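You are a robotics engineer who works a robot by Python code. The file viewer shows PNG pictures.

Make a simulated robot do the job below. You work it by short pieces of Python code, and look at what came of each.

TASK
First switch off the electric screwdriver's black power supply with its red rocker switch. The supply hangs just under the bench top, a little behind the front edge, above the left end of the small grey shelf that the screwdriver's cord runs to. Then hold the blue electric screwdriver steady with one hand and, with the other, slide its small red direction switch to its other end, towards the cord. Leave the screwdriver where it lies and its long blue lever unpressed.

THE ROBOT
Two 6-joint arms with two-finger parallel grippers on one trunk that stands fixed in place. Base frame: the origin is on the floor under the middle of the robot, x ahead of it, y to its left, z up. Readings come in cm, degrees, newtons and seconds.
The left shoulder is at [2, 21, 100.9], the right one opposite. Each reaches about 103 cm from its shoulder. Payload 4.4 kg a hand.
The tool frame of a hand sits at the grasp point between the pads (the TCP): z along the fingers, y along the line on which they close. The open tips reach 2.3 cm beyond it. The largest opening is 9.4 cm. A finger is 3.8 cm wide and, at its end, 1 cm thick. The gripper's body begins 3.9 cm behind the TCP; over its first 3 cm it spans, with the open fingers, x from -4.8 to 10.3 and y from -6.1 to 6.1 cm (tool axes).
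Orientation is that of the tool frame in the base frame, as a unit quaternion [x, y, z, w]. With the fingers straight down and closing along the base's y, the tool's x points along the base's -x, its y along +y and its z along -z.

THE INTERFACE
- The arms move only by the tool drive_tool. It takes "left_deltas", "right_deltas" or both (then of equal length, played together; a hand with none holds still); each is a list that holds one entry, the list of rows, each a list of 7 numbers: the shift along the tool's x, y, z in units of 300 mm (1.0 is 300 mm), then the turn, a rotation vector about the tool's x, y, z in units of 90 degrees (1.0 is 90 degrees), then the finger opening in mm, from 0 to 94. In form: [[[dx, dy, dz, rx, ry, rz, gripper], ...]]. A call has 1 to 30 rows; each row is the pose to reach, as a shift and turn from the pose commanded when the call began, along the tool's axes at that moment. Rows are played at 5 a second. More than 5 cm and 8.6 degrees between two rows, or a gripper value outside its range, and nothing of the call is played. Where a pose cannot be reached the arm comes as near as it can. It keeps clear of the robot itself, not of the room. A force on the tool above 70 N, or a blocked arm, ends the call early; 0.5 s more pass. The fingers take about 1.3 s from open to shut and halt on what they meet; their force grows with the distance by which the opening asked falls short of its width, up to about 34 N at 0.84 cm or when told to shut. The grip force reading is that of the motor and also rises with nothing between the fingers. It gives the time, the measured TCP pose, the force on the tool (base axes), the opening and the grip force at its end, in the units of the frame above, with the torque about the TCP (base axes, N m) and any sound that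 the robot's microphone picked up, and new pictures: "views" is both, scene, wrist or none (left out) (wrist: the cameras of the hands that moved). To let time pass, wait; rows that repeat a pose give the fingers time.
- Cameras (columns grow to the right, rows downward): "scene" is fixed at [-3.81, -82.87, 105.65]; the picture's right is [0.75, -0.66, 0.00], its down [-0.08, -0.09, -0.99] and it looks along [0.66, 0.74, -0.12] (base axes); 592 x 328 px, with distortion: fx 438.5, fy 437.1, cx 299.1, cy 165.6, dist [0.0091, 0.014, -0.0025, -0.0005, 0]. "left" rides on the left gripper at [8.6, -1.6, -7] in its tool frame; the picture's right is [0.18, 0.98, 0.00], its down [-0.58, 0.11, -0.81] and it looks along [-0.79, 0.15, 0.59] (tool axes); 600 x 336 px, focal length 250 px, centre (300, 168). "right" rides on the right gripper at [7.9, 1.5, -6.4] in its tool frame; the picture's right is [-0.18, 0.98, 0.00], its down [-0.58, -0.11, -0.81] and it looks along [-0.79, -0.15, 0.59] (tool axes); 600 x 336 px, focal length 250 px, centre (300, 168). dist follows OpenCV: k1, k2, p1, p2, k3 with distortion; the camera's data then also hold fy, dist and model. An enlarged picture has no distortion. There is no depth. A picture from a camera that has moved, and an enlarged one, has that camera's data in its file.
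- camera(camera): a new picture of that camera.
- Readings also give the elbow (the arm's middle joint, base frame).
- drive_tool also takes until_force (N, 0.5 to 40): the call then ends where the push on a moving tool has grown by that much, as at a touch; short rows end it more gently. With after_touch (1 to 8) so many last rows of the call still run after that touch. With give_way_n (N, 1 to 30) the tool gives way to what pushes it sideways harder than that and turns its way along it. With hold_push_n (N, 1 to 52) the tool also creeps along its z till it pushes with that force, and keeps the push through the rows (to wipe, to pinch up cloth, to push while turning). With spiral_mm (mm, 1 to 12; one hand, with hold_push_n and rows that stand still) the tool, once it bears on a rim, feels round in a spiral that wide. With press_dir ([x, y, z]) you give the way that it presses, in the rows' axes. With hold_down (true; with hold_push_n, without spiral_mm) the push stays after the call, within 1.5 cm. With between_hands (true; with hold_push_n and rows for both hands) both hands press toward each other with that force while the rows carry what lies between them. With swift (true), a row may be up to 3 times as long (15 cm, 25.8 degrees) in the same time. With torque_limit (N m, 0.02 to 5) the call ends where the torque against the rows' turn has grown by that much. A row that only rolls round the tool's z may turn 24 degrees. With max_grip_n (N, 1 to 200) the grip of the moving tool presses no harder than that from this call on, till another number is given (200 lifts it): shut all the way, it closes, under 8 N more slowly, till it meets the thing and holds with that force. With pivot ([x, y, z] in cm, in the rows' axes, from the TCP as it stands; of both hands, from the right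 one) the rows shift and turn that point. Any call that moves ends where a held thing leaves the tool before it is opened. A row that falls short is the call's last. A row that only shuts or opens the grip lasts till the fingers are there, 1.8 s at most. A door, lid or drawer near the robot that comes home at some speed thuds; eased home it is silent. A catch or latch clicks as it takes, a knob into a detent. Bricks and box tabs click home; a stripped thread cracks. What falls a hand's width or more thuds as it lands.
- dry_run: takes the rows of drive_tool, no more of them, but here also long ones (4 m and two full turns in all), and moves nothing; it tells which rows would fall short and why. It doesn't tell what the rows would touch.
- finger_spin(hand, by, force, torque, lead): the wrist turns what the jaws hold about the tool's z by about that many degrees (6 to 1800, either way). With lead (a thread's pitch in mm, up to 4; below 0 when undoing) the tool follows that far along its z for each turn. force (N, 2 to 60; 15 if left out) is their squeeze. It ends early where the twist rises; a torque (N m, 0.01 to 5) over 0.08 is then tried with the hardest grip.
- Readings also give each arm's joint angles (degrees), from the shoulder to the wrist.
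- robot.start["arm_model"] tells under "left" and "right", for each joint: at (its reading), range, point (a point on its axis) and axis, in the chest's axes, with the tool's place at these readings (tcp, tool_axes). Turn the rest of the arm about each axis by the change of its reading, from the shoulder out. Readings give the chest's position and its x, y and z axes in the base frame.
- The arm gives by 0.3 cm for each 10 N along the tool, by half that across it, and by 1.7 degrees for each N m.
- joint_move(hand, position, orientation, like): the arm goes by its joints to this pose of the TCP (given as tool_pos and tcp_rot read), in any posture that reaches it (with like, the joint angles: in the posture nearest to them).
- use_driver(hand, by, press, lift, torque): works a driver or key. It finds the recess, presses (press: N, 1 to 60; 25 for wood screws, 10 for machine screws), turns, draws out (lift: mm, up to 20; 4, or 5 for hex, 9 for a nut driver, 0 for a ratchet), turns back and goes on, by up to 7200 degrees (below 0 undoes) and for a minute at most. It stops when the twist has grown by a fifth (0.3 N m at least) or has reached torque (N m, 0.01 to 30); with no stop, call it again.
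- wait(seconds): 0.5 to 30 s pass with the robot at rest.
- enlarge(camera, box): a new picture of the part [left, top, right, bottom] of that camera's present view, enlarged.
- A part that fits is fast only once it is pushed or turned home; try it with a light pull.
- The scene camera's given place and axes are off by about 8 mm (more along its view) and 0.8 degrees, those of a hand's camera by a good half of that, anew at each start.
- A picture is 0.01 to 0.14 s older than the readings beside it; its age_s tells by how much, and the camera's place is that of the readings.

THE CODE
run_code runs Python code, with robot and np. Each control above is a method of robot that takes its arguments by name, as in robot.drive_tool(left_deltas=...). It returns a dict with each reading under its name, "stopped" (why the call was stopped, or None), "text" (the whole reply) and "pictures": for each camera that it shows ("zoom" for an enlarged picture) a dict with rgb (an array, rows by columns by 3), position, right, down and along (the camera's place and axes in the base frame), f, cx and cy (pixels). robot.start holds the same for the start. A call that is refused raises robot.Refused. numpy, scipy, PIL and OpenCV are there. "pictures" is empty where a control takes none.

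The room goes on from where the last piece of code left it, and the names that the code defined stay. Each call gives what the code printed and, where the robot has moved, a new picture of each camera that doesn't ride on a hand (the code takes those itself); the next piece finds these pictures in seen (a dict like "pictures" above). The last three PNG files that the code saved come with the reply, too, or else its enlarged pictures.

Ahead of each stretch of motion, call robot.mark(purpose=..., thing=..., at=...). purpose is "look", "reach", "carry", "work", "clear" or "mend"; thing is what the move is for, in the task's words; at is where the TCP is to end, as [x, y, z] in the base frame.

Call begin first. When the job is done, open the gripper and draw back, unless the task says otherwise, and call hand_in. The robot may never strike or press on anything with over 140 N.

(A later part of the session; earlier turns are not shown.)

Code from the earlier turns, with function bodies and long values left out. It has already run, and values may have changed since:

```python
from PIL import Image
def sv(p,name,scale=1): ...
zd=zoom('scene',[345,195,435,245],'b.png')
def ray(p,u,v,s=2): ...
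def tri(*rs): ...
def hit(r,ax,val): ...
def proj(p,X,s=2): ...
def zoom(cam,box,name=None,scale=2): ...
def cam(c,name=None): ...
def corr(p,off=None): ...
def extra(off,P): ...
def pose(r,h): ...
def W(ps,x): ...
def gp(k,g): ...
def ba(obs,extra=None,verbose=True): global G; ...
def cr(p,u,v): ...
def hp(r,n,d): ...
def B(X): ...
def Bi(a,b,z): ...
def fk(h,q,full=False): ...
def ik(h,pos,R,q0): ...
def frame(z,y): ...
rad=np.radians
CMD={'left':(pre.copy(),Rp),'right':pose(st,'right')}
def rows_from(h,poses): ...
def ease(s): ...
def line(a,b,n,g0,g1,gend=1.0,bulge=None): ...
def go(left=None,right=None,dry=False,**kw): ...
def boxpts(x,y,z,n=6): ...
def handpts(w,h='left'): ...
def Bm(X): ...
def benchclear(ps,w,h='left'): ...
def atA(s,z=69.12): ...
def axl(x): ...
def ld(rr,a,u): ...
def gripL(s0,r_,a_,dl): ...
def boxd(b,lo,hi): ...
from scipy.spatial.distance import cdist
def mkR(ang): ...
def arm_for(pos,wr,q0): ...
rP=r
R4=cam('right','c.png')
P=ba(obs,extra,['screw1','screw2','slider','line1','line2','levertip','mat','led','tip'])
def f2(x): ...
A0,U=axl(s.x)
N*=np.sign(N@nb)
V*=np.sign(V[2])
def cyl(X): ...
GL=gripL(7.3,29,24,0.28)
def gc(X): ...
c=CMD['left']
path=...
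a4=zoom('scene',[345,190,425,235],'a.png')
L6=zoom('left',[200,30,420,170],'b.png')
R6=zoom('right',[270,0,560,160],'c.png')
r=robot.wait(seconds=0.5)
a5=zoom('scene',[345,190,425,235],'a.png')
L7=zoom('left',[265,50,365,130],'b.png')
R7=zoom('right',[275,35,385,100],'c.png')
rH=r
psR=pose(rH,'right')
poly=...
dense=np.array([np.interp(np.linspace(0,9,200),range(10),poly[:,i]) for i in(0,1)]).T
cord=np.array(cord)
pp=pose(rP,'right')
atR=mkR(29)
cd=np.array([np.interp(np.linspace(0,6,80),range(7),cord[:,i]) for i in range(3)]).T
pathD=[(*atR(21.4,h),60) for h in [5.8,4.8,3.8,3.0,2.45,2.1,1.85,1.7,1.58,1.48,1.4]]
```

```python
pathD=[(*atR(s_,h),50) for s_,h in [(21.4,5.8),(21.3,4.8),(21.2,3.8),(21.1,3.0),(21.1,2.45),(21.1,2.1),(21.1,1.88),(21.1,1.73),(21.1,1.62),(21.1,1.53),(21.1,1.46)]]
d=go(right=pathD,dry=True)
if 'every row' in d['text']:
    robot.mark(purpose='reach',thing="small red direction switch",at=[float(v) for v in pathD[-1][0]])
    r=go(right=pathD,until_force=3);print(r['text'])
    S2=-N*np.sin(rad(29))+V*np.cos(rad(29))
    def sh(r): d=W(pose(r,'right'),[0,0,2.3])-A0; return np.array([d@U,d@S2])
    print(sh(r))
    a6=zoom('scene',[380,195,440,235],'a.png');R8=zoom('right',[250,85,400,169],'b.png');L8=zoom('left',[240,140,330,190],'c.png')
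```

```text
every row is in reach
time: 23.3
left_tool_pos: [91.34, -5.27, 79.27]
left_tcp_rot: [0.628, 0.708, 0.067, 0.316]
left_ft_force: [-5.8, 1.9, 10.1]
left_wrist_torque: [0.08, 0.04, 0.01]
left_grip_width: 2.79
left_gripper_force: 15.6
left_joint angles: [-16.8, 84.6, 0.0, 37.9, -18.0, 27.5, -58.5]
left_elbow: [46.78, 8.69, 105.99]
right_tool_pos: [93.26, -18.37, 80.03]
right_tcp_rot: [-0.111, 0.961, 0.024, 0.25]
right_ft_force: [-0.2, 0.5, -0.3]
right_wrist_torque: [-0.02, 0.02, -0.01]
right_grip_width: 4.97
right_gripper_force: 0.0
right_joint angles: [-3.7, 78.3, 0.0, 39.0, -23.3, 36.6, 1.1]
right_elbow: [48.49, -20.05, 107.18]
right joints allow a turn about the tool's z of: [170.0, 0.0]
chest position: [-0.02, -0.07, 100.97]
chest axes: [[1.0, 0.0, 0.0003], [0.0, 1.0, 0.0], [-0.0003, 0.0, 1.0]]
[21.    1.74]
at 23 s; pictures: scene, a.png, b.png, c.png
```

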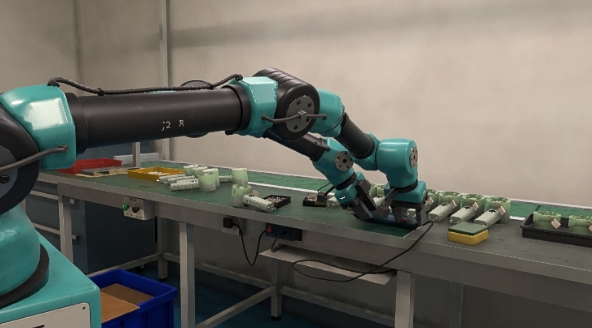

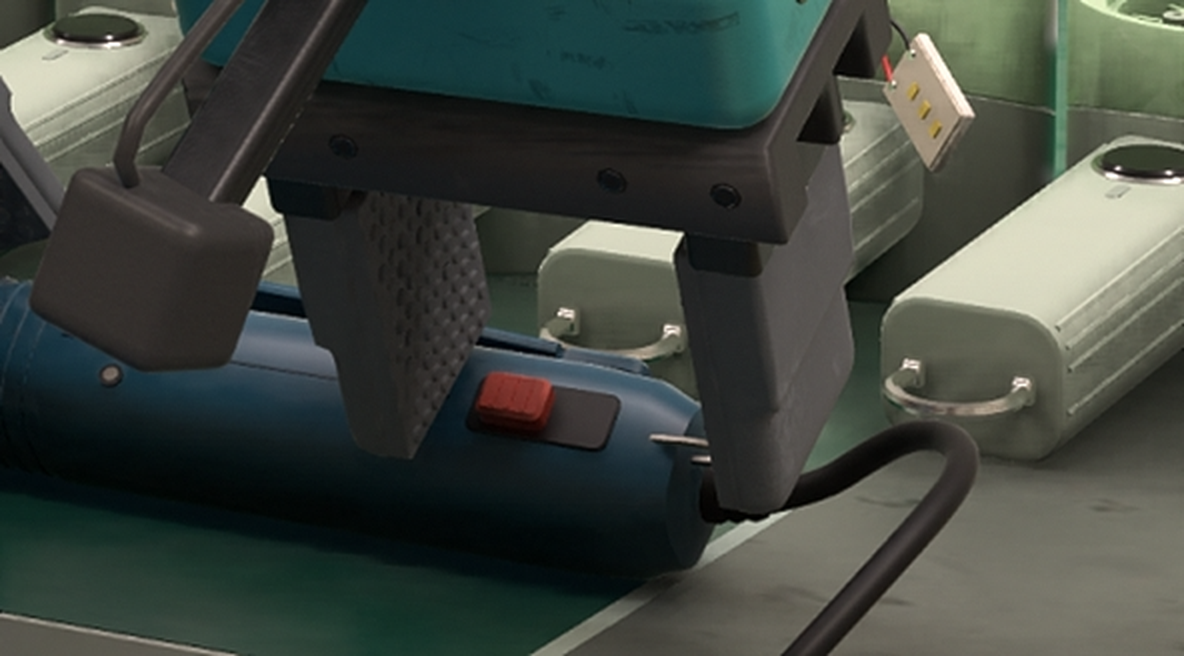

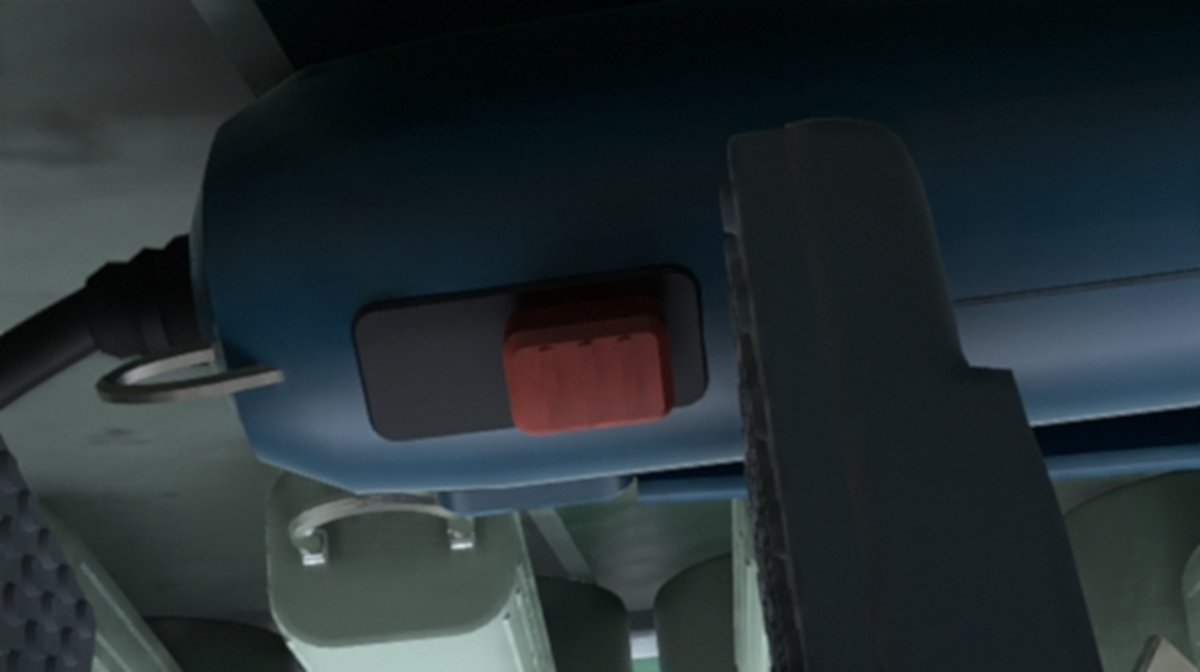

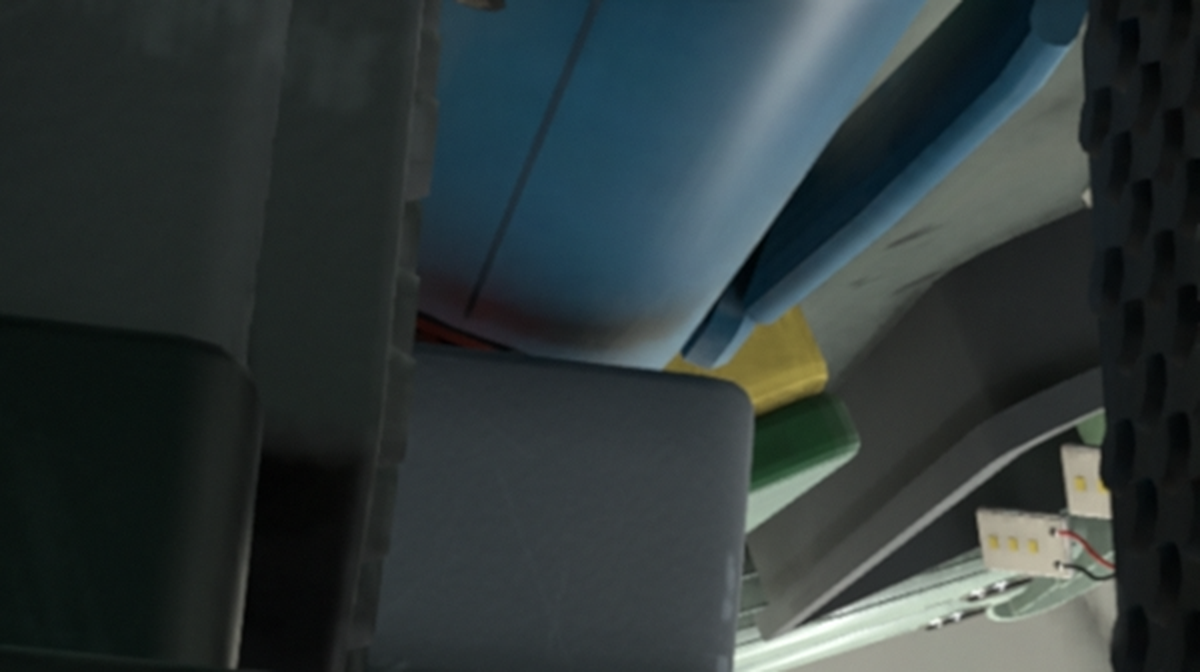

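```python
x,e=tri(cr(a6,414,459),cr(R8,729,138));print('corner',(x-A0)@U,(x-A0)@S2,e)
x,e=tri(cr(a6,511,396),cr(R8,591,382));print('slider',(x-A0)@U,(x-A0)@S2,e)
c=CMD['right']
path=[(c[0]+U*a-S2*b,c[1],50) for a,b in [(.1,.09),(.18,.17),(.22,.23),(.24,.28)]]
r=go(right=path,until_force=2.5);print(r['text']);print(sh(r))
a6=zoom('scene',[380,195,440,235],'a.png');R8=zoom('right',[250,85,400,169],'b.png');L8=zoom('left',[240,140,330,190],'c.png')
```

```text
corner 18.591125206092606 1.7843763848855045 [0.03 0.03]
slider 19.60277157392513 1.8464029871817627 [0.01 0.01]
time: 24.5
left_tool_pos: [91.31, -5.26, 79.3]
left_tcp_rot: [0.627, 0.709, 0.066, 0.315]
left_ft_force: [-2.0, 0.3, 2.8]
left_wrist_torque: [0.02, 0.11, 0.04]
left_grip_width: 2.79
left_gripper_force: 15.0
left_joint angles: [-16.8, 84.5, 0.0, 37.8, -17.5, 27.7, -58.8]
left_elbow: [46.71, 8.38, 105.86]
right_tool_pos: [93.35, -18.52, 79.83]
right_tcp_rot: [-0.111, 0.961, 0.024, 0.25]
right_ft_force: [0.3, 0.3, 0.7]
right_wrist_torque: [-0.01, 0.01, 0.01]
right_grip_width: 4.97
right_gripper_force: 0.0
right_joint angles: [-3.6, 78.6, 0.0, 38.4, -23.0, 36.9, 0.7]
right_elbow: [48.38, -19.98, 106.79]
right joints allow a turn about the tool's z of: [170.0, -170.0]
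chest position: [-0.0, -0.07, 100.97]
chest axes: [[1.0, -0.0001, 0.0], [0.0001, 1.0, 0.0], [0.0, 0.0, 1.0]]
stopped in row 4 (right hand): the force on the tool changed by as much as was asked; the commanded pose now lies on the row's line, as far along as the tool got
[21.16  1.54]
at 25 s; pictures: scene, a.png, b.png, c.png
```

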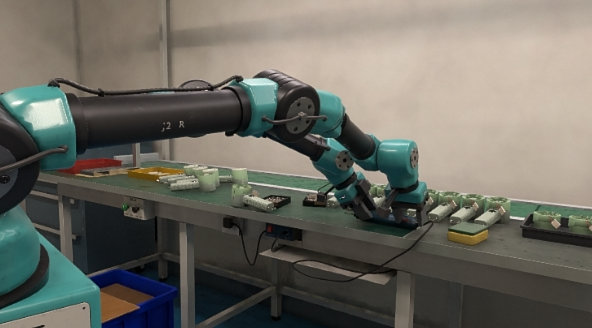

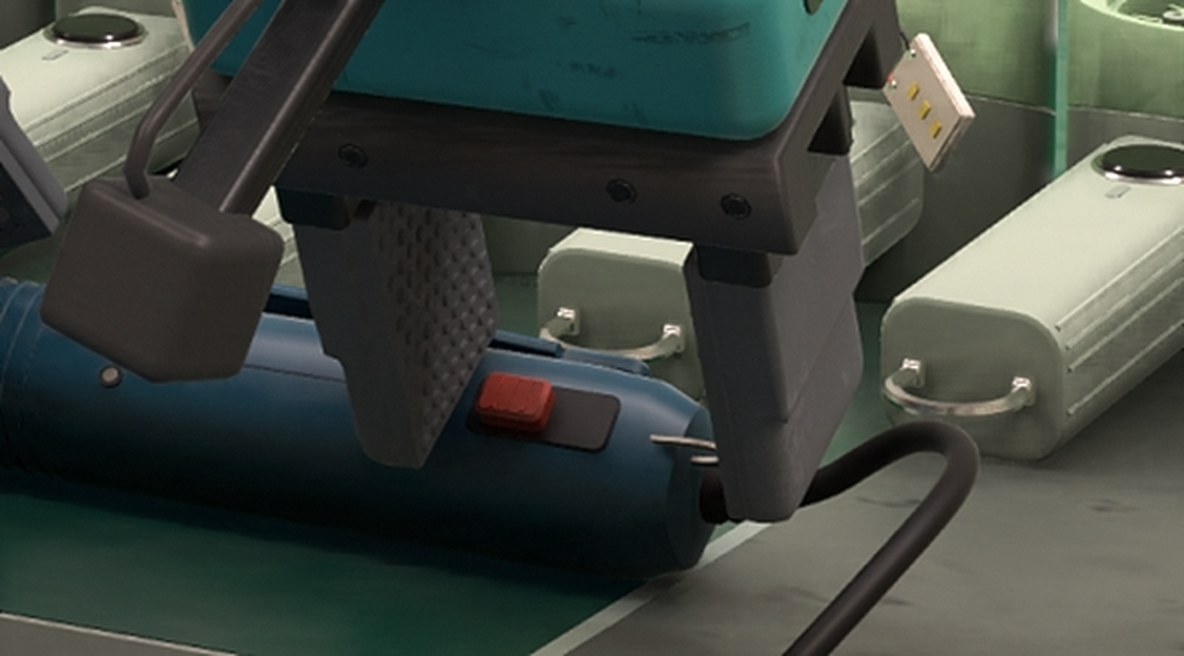

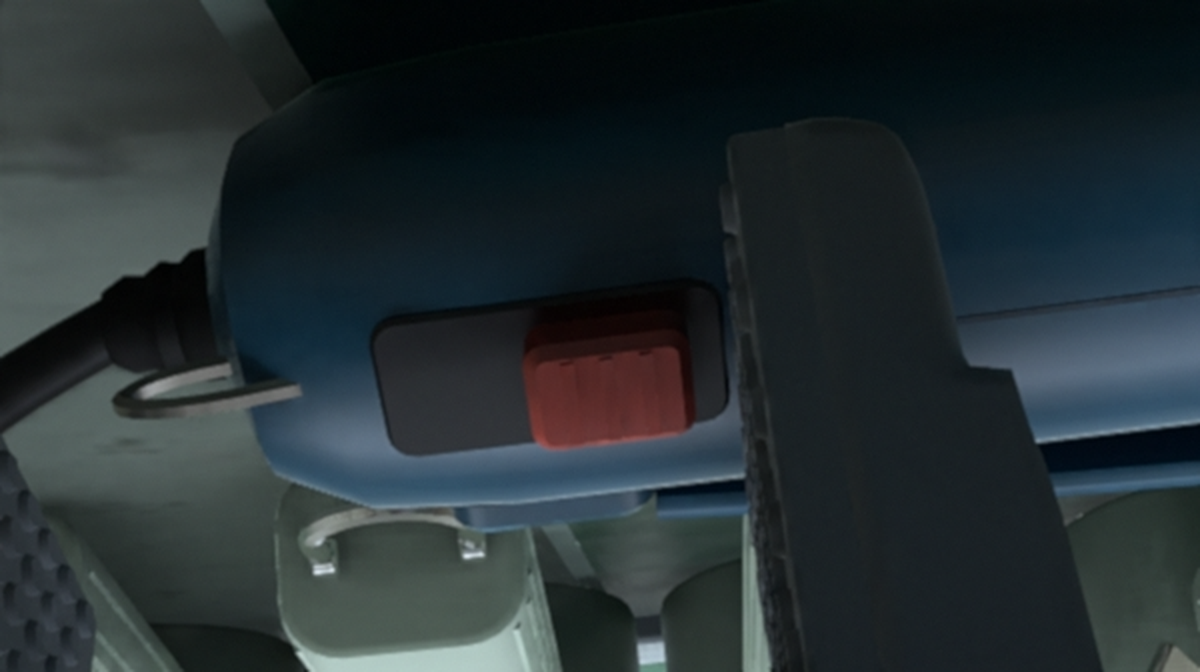

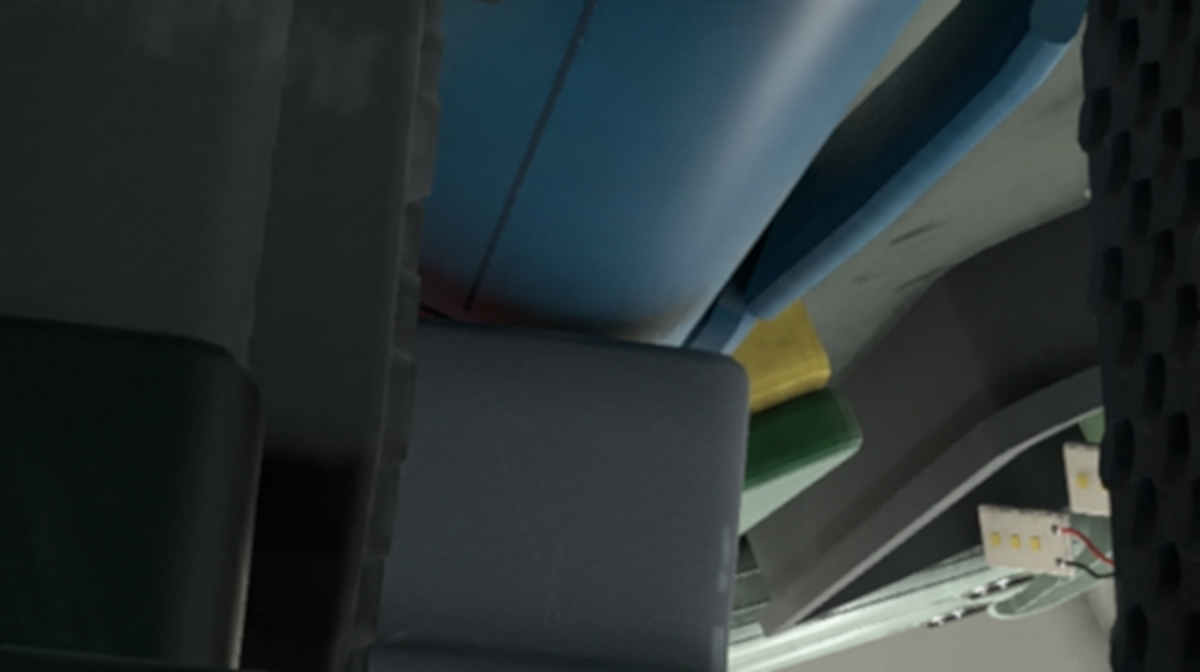

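```python
c=CMD['right']
path=[(c[0]+U*a,c[1],44) for a in [.05,.12,.24,.38,.52,.66,.79,.9,1.0]]
robot.mark(purpose='work',thing="small red direction switch",at=[float(v) for v in path[-1][0]])
r=go(right=path,until_force=9);print(r['text']);print(sh(r))
a7=zoom('scene',[380,195,440,235],'a.png');R9=zoom('right',[250,85,400,169],'b.png');L9=zoom('left',[200,30,420,190],'c.png')
```

```text
time: 27.0
left_tool_pos: [91.39, -5.21, 79.82]
left_tcp_rot: [0.63, 0.705, 0.071, 0.318]
left_ft_force: [-3.4, -0.8, 8.6]
left_wrist_torque: [0.09, -0.02, -0.03]
left_grip_width: 2.16
left_gripper_force: 15.9
left_joint angles: [-16.9, 83.9, 0.0, 39.0, -18.8, 26.8, -58.0]
left_elbow: [46.77, 8.69, 106.2]
right_tool_pos: [93.65, -19.38, 80.07]
right_tcp_rot: [-0.111, 0.961, 0.024, 0.25]
right_ft_force: [-1.3, 3.2, 0.3]
right_wrist_torque: [0.09, 0.0, 0.02]
right_grip_width: 4.39
right_gripper_force: 1.8
right_joint angles: [-3.1, 79.2, 0.0, 36.3, -21.8, 38.1, -1.1]
right_elbow: [48.6, -20.06, 106.06]
right joints allow a turn about the tool's z of: [170.0, -170.0]
chest position: [-0.02, -0.07, 100.97]
chest axes: [[1.0, 0.0002, 0.0002], [-0.0002, 1.0, 0.0], [-0.0002, 0.0, 1.0]]
heard: click
[22.07  1.69]
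at 27 s; pictures: scene, a.png, b.png, c.png
```

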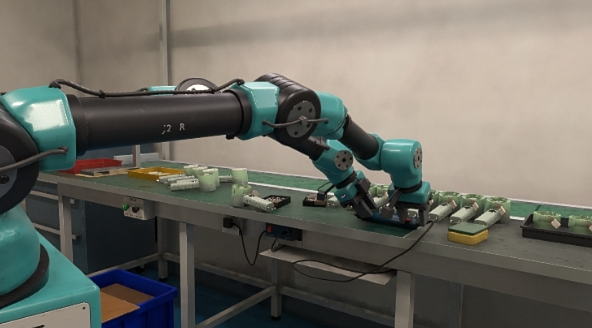

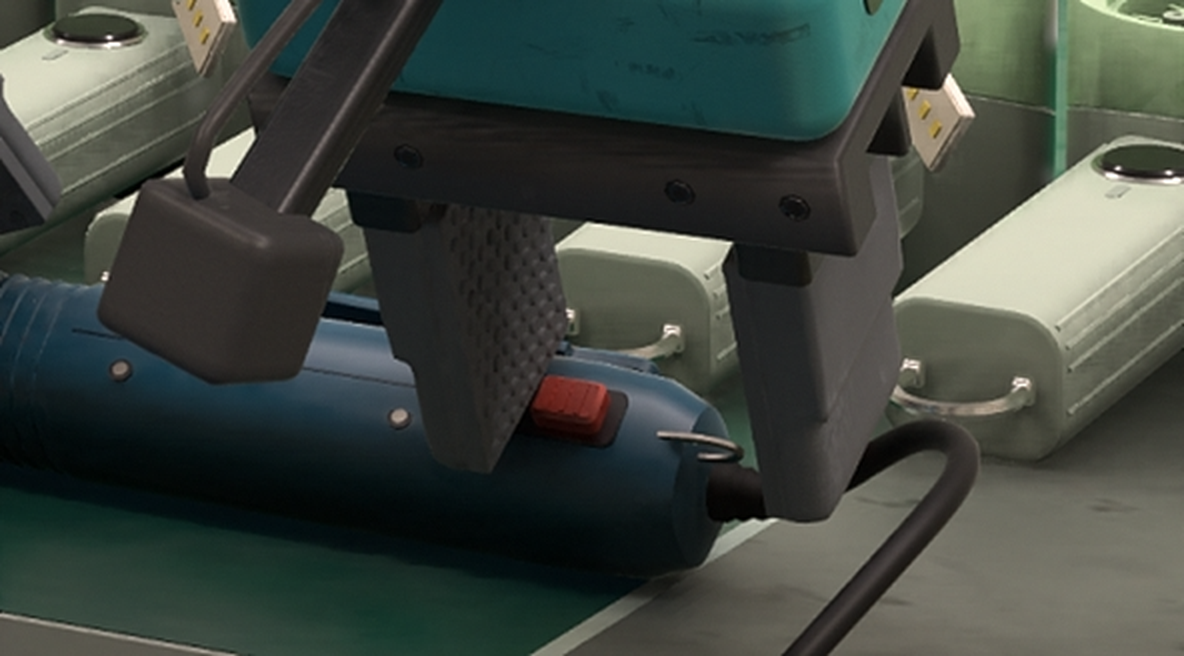

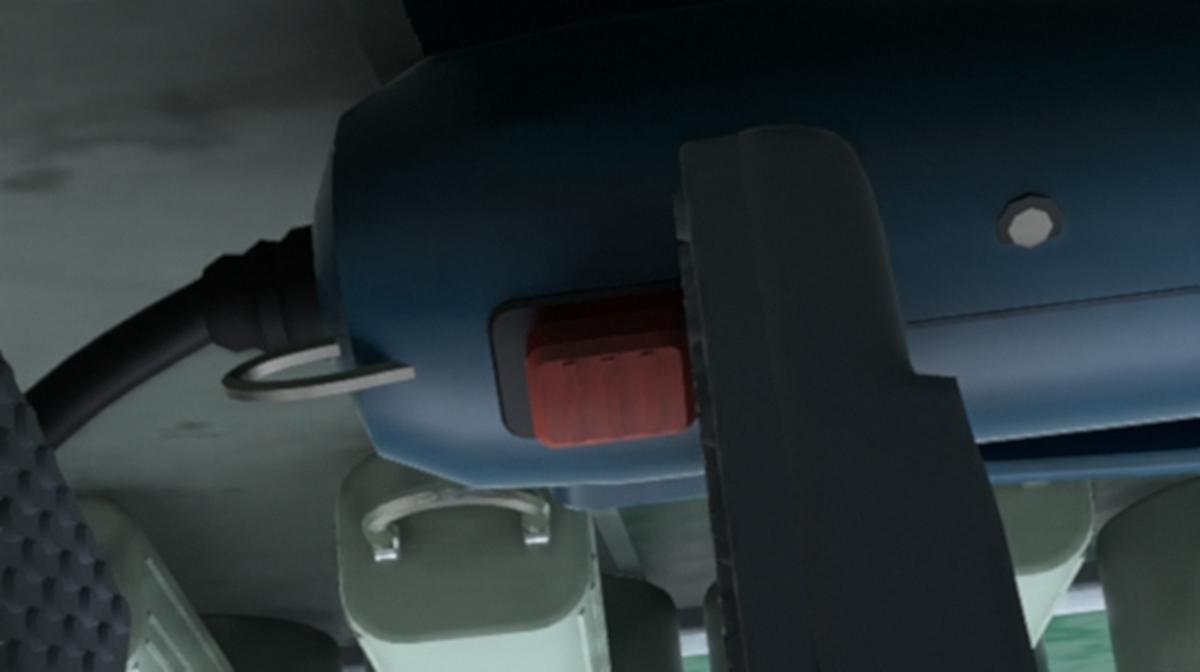

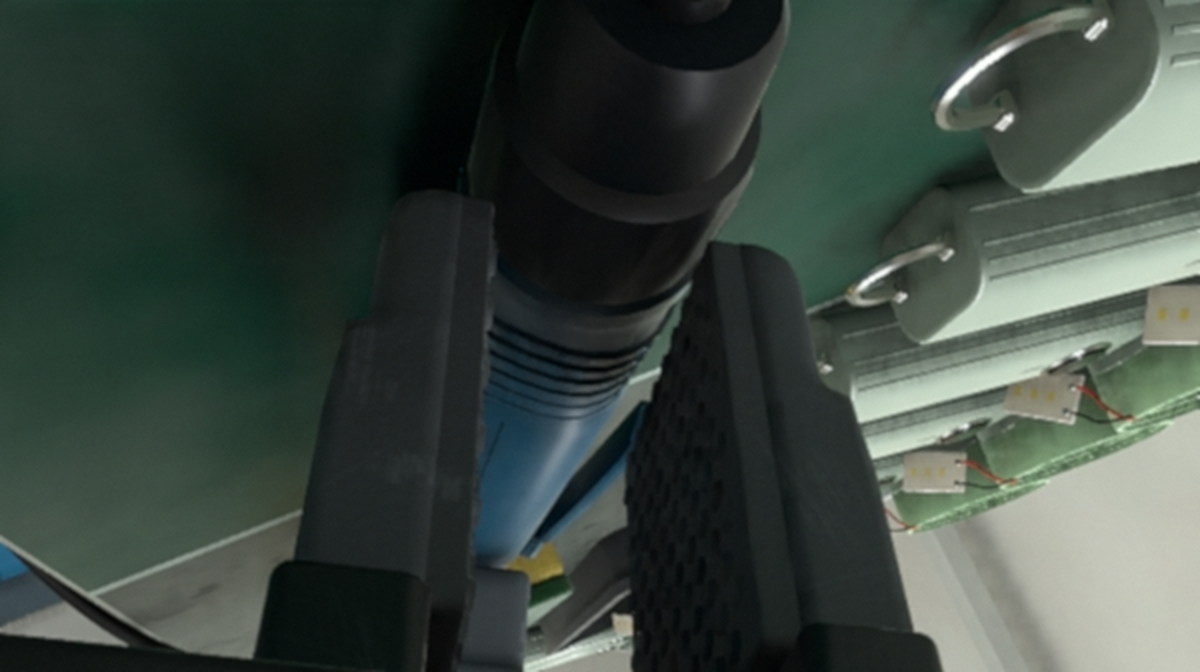

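```python
CMD['left']=pose(r,'left');cl=CMD['left'];c=CMD['right']
hr=[.25,.9,2.0,3.4,4.9,6.4,7.8,9.1,10.2,11.1,11.7,12.0]
pR=[(c[0]-U*.2+S2*h+U*max(0,h-2)*.2,c[1],44 if h<4 else 70) for h in hr]
hl=[0,0,.1,.2,.3,.8,2.0,4.0,6.4,8.8,10.8,12.0]
pL=[(W(cl,[0,0,-h]),cl[1],0 if i<1 else (38 if h<3 else 70)) for i,h in enumerate(hl)]
d=go(left=pL,right=pR,dry=True)
if 'every row' in d['text']:
    robot.mark(purpose='clear',thing="blue electric screwdriver",at=[float(v) for v in pL[-1][0]])
    r=go(left=pL,right=pR);print(r['text'])
    e1=zoom('scene',[345,195,435,245],'a.png');e2=zoom('scene',[250,208,330,252],'b.png')
    Rf=cam('right');uv=proj(corr(Rf),P['slider'],1);print(uv)
    e3=zoom('right',[uv[0]-50,max(0,uv[1]-35),uv[0]+75,max(0,uv[1]-35)+70],'c.png')
```

```text
every row is in reach
time: 29.8
left_tool_pos: [84.92, -1.68, 88.88]
left_tcp_rot: [0.629, 0.707, 0.067, 0.318]
left_ft_force: [0.1, -0.4, 0.2]
left_wrist_torque: [-0.01, 0.04, 0.0]
left_grip_width: 6.97
left_gripper_force: 0.1
left_joint angles: [-17.5, 63.7, 0.0, 72.1, -33.3, 15.3, -41.7]
left_elbow: [43.57, 14.4, 121.14]
right_tool_pos: [88.58, -22.47, 90.41]
right_tcp_rot: [-0.112, 0.961, 0.024, 0.251]
right_ft_force: [-0.2, 0.0, 0.2]
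right_wrist_torque: [0.03, 0.03, -0.03]
right_grip_width: 6.91
right_gripper_force: 0.1
right_joint angles: [-3.7, 60.3, 0.0, 62.3, -26.5, 31.8, 4.9]
right_elbow: [44.79, -24.95, 120.07]
left joints allow a turn about the tool's z of: [130.0, -210.0]
right joints allow a turn about the tool's z of: [160.0, -170.0]
chest position: [-0.0, -0.07, 100.97]
chest axes: [[1.0, 0.0, 0.0], [0.0, 1.0, 0.0], [0.0, 0.0, 1.0]]
[354.26  18.84]
at 30 s; pictures: scene, a.png, b.png, c.png
```

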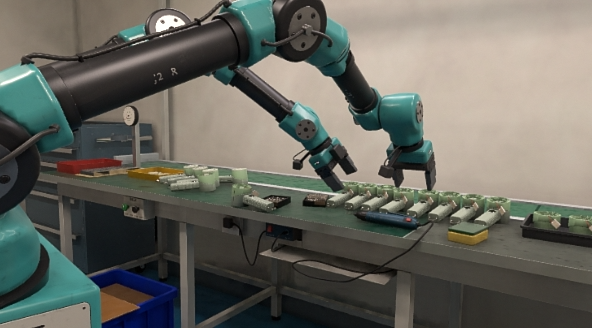

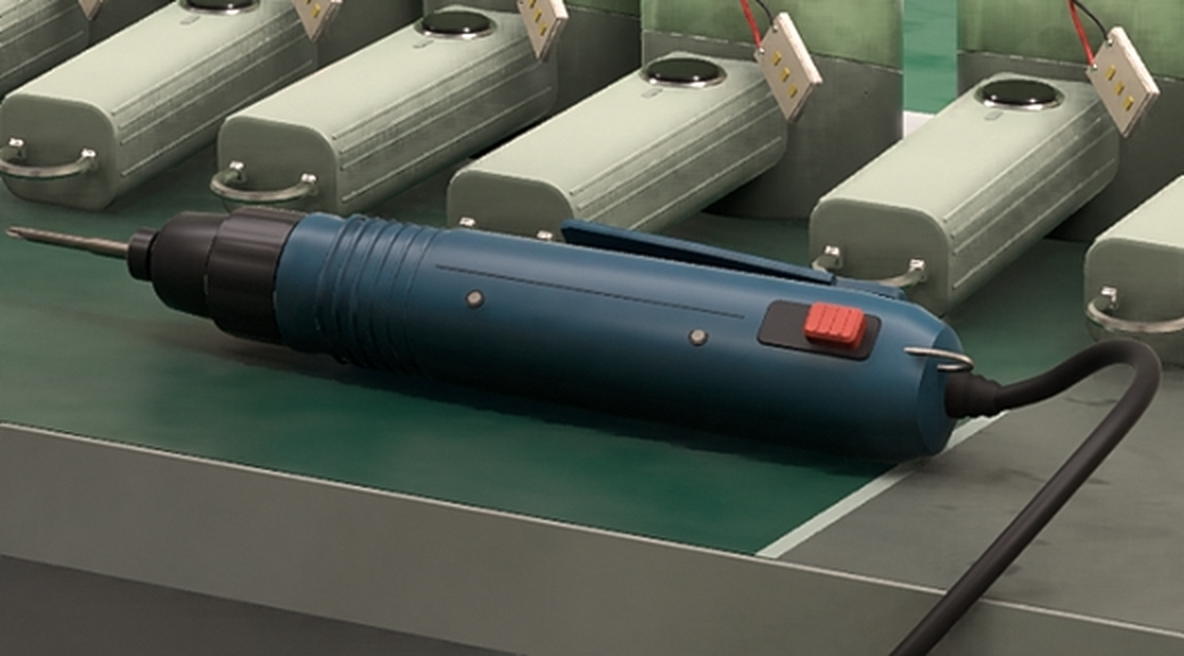

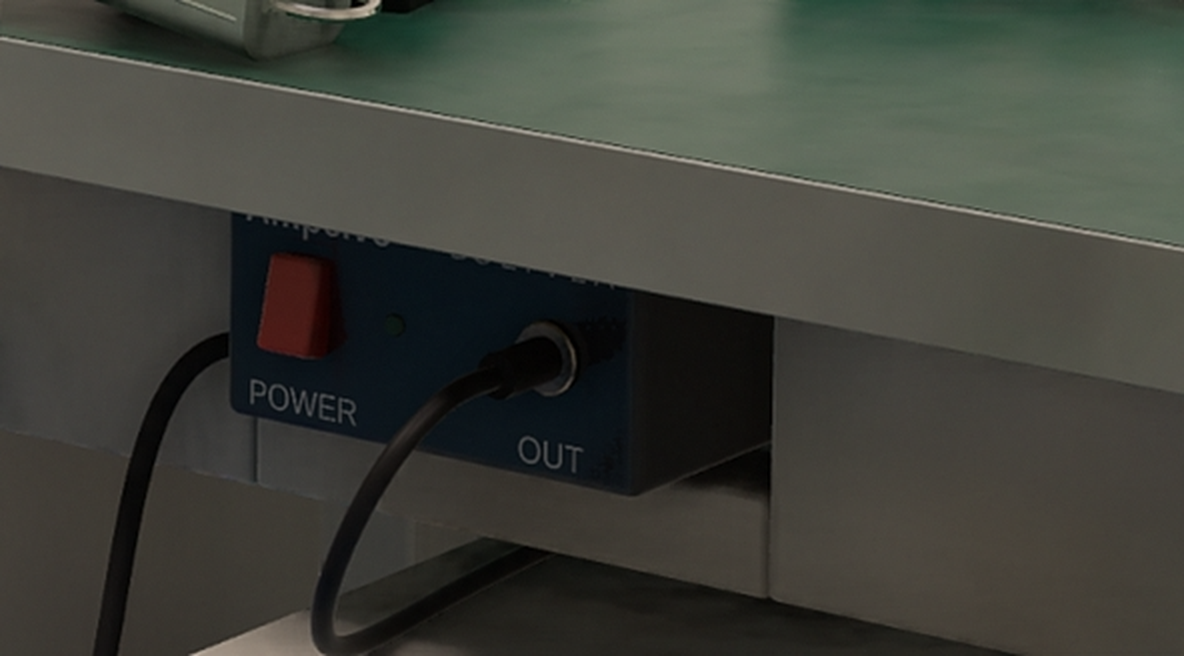

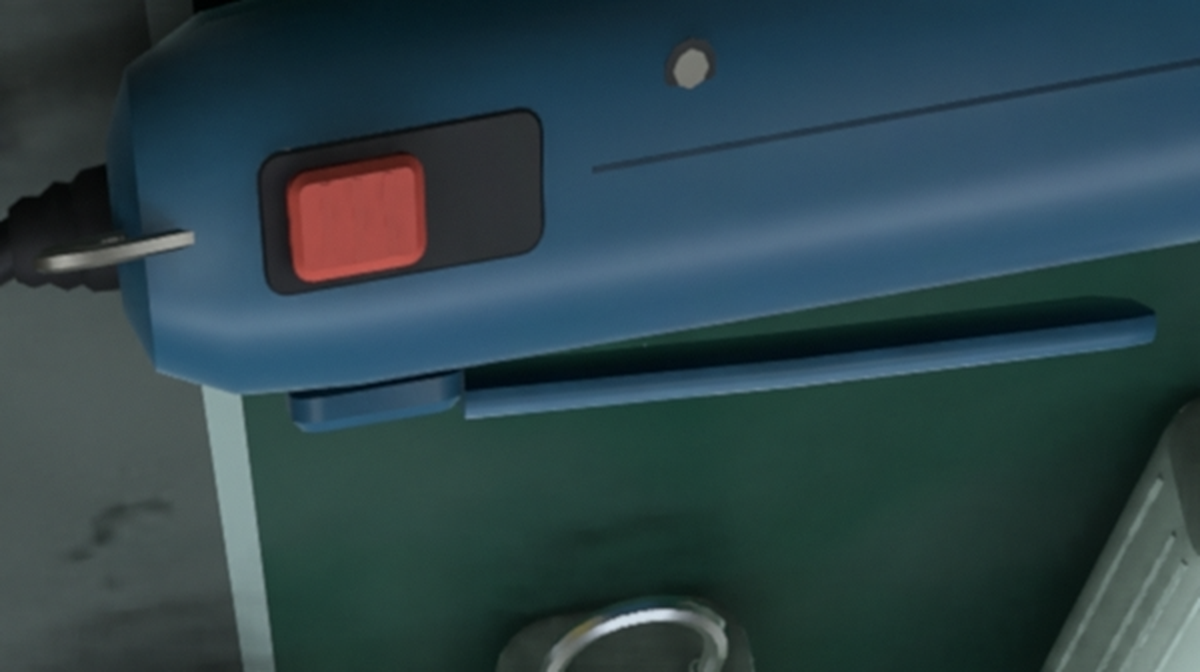

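Request:
hand_in()

```text
Handed in.
```

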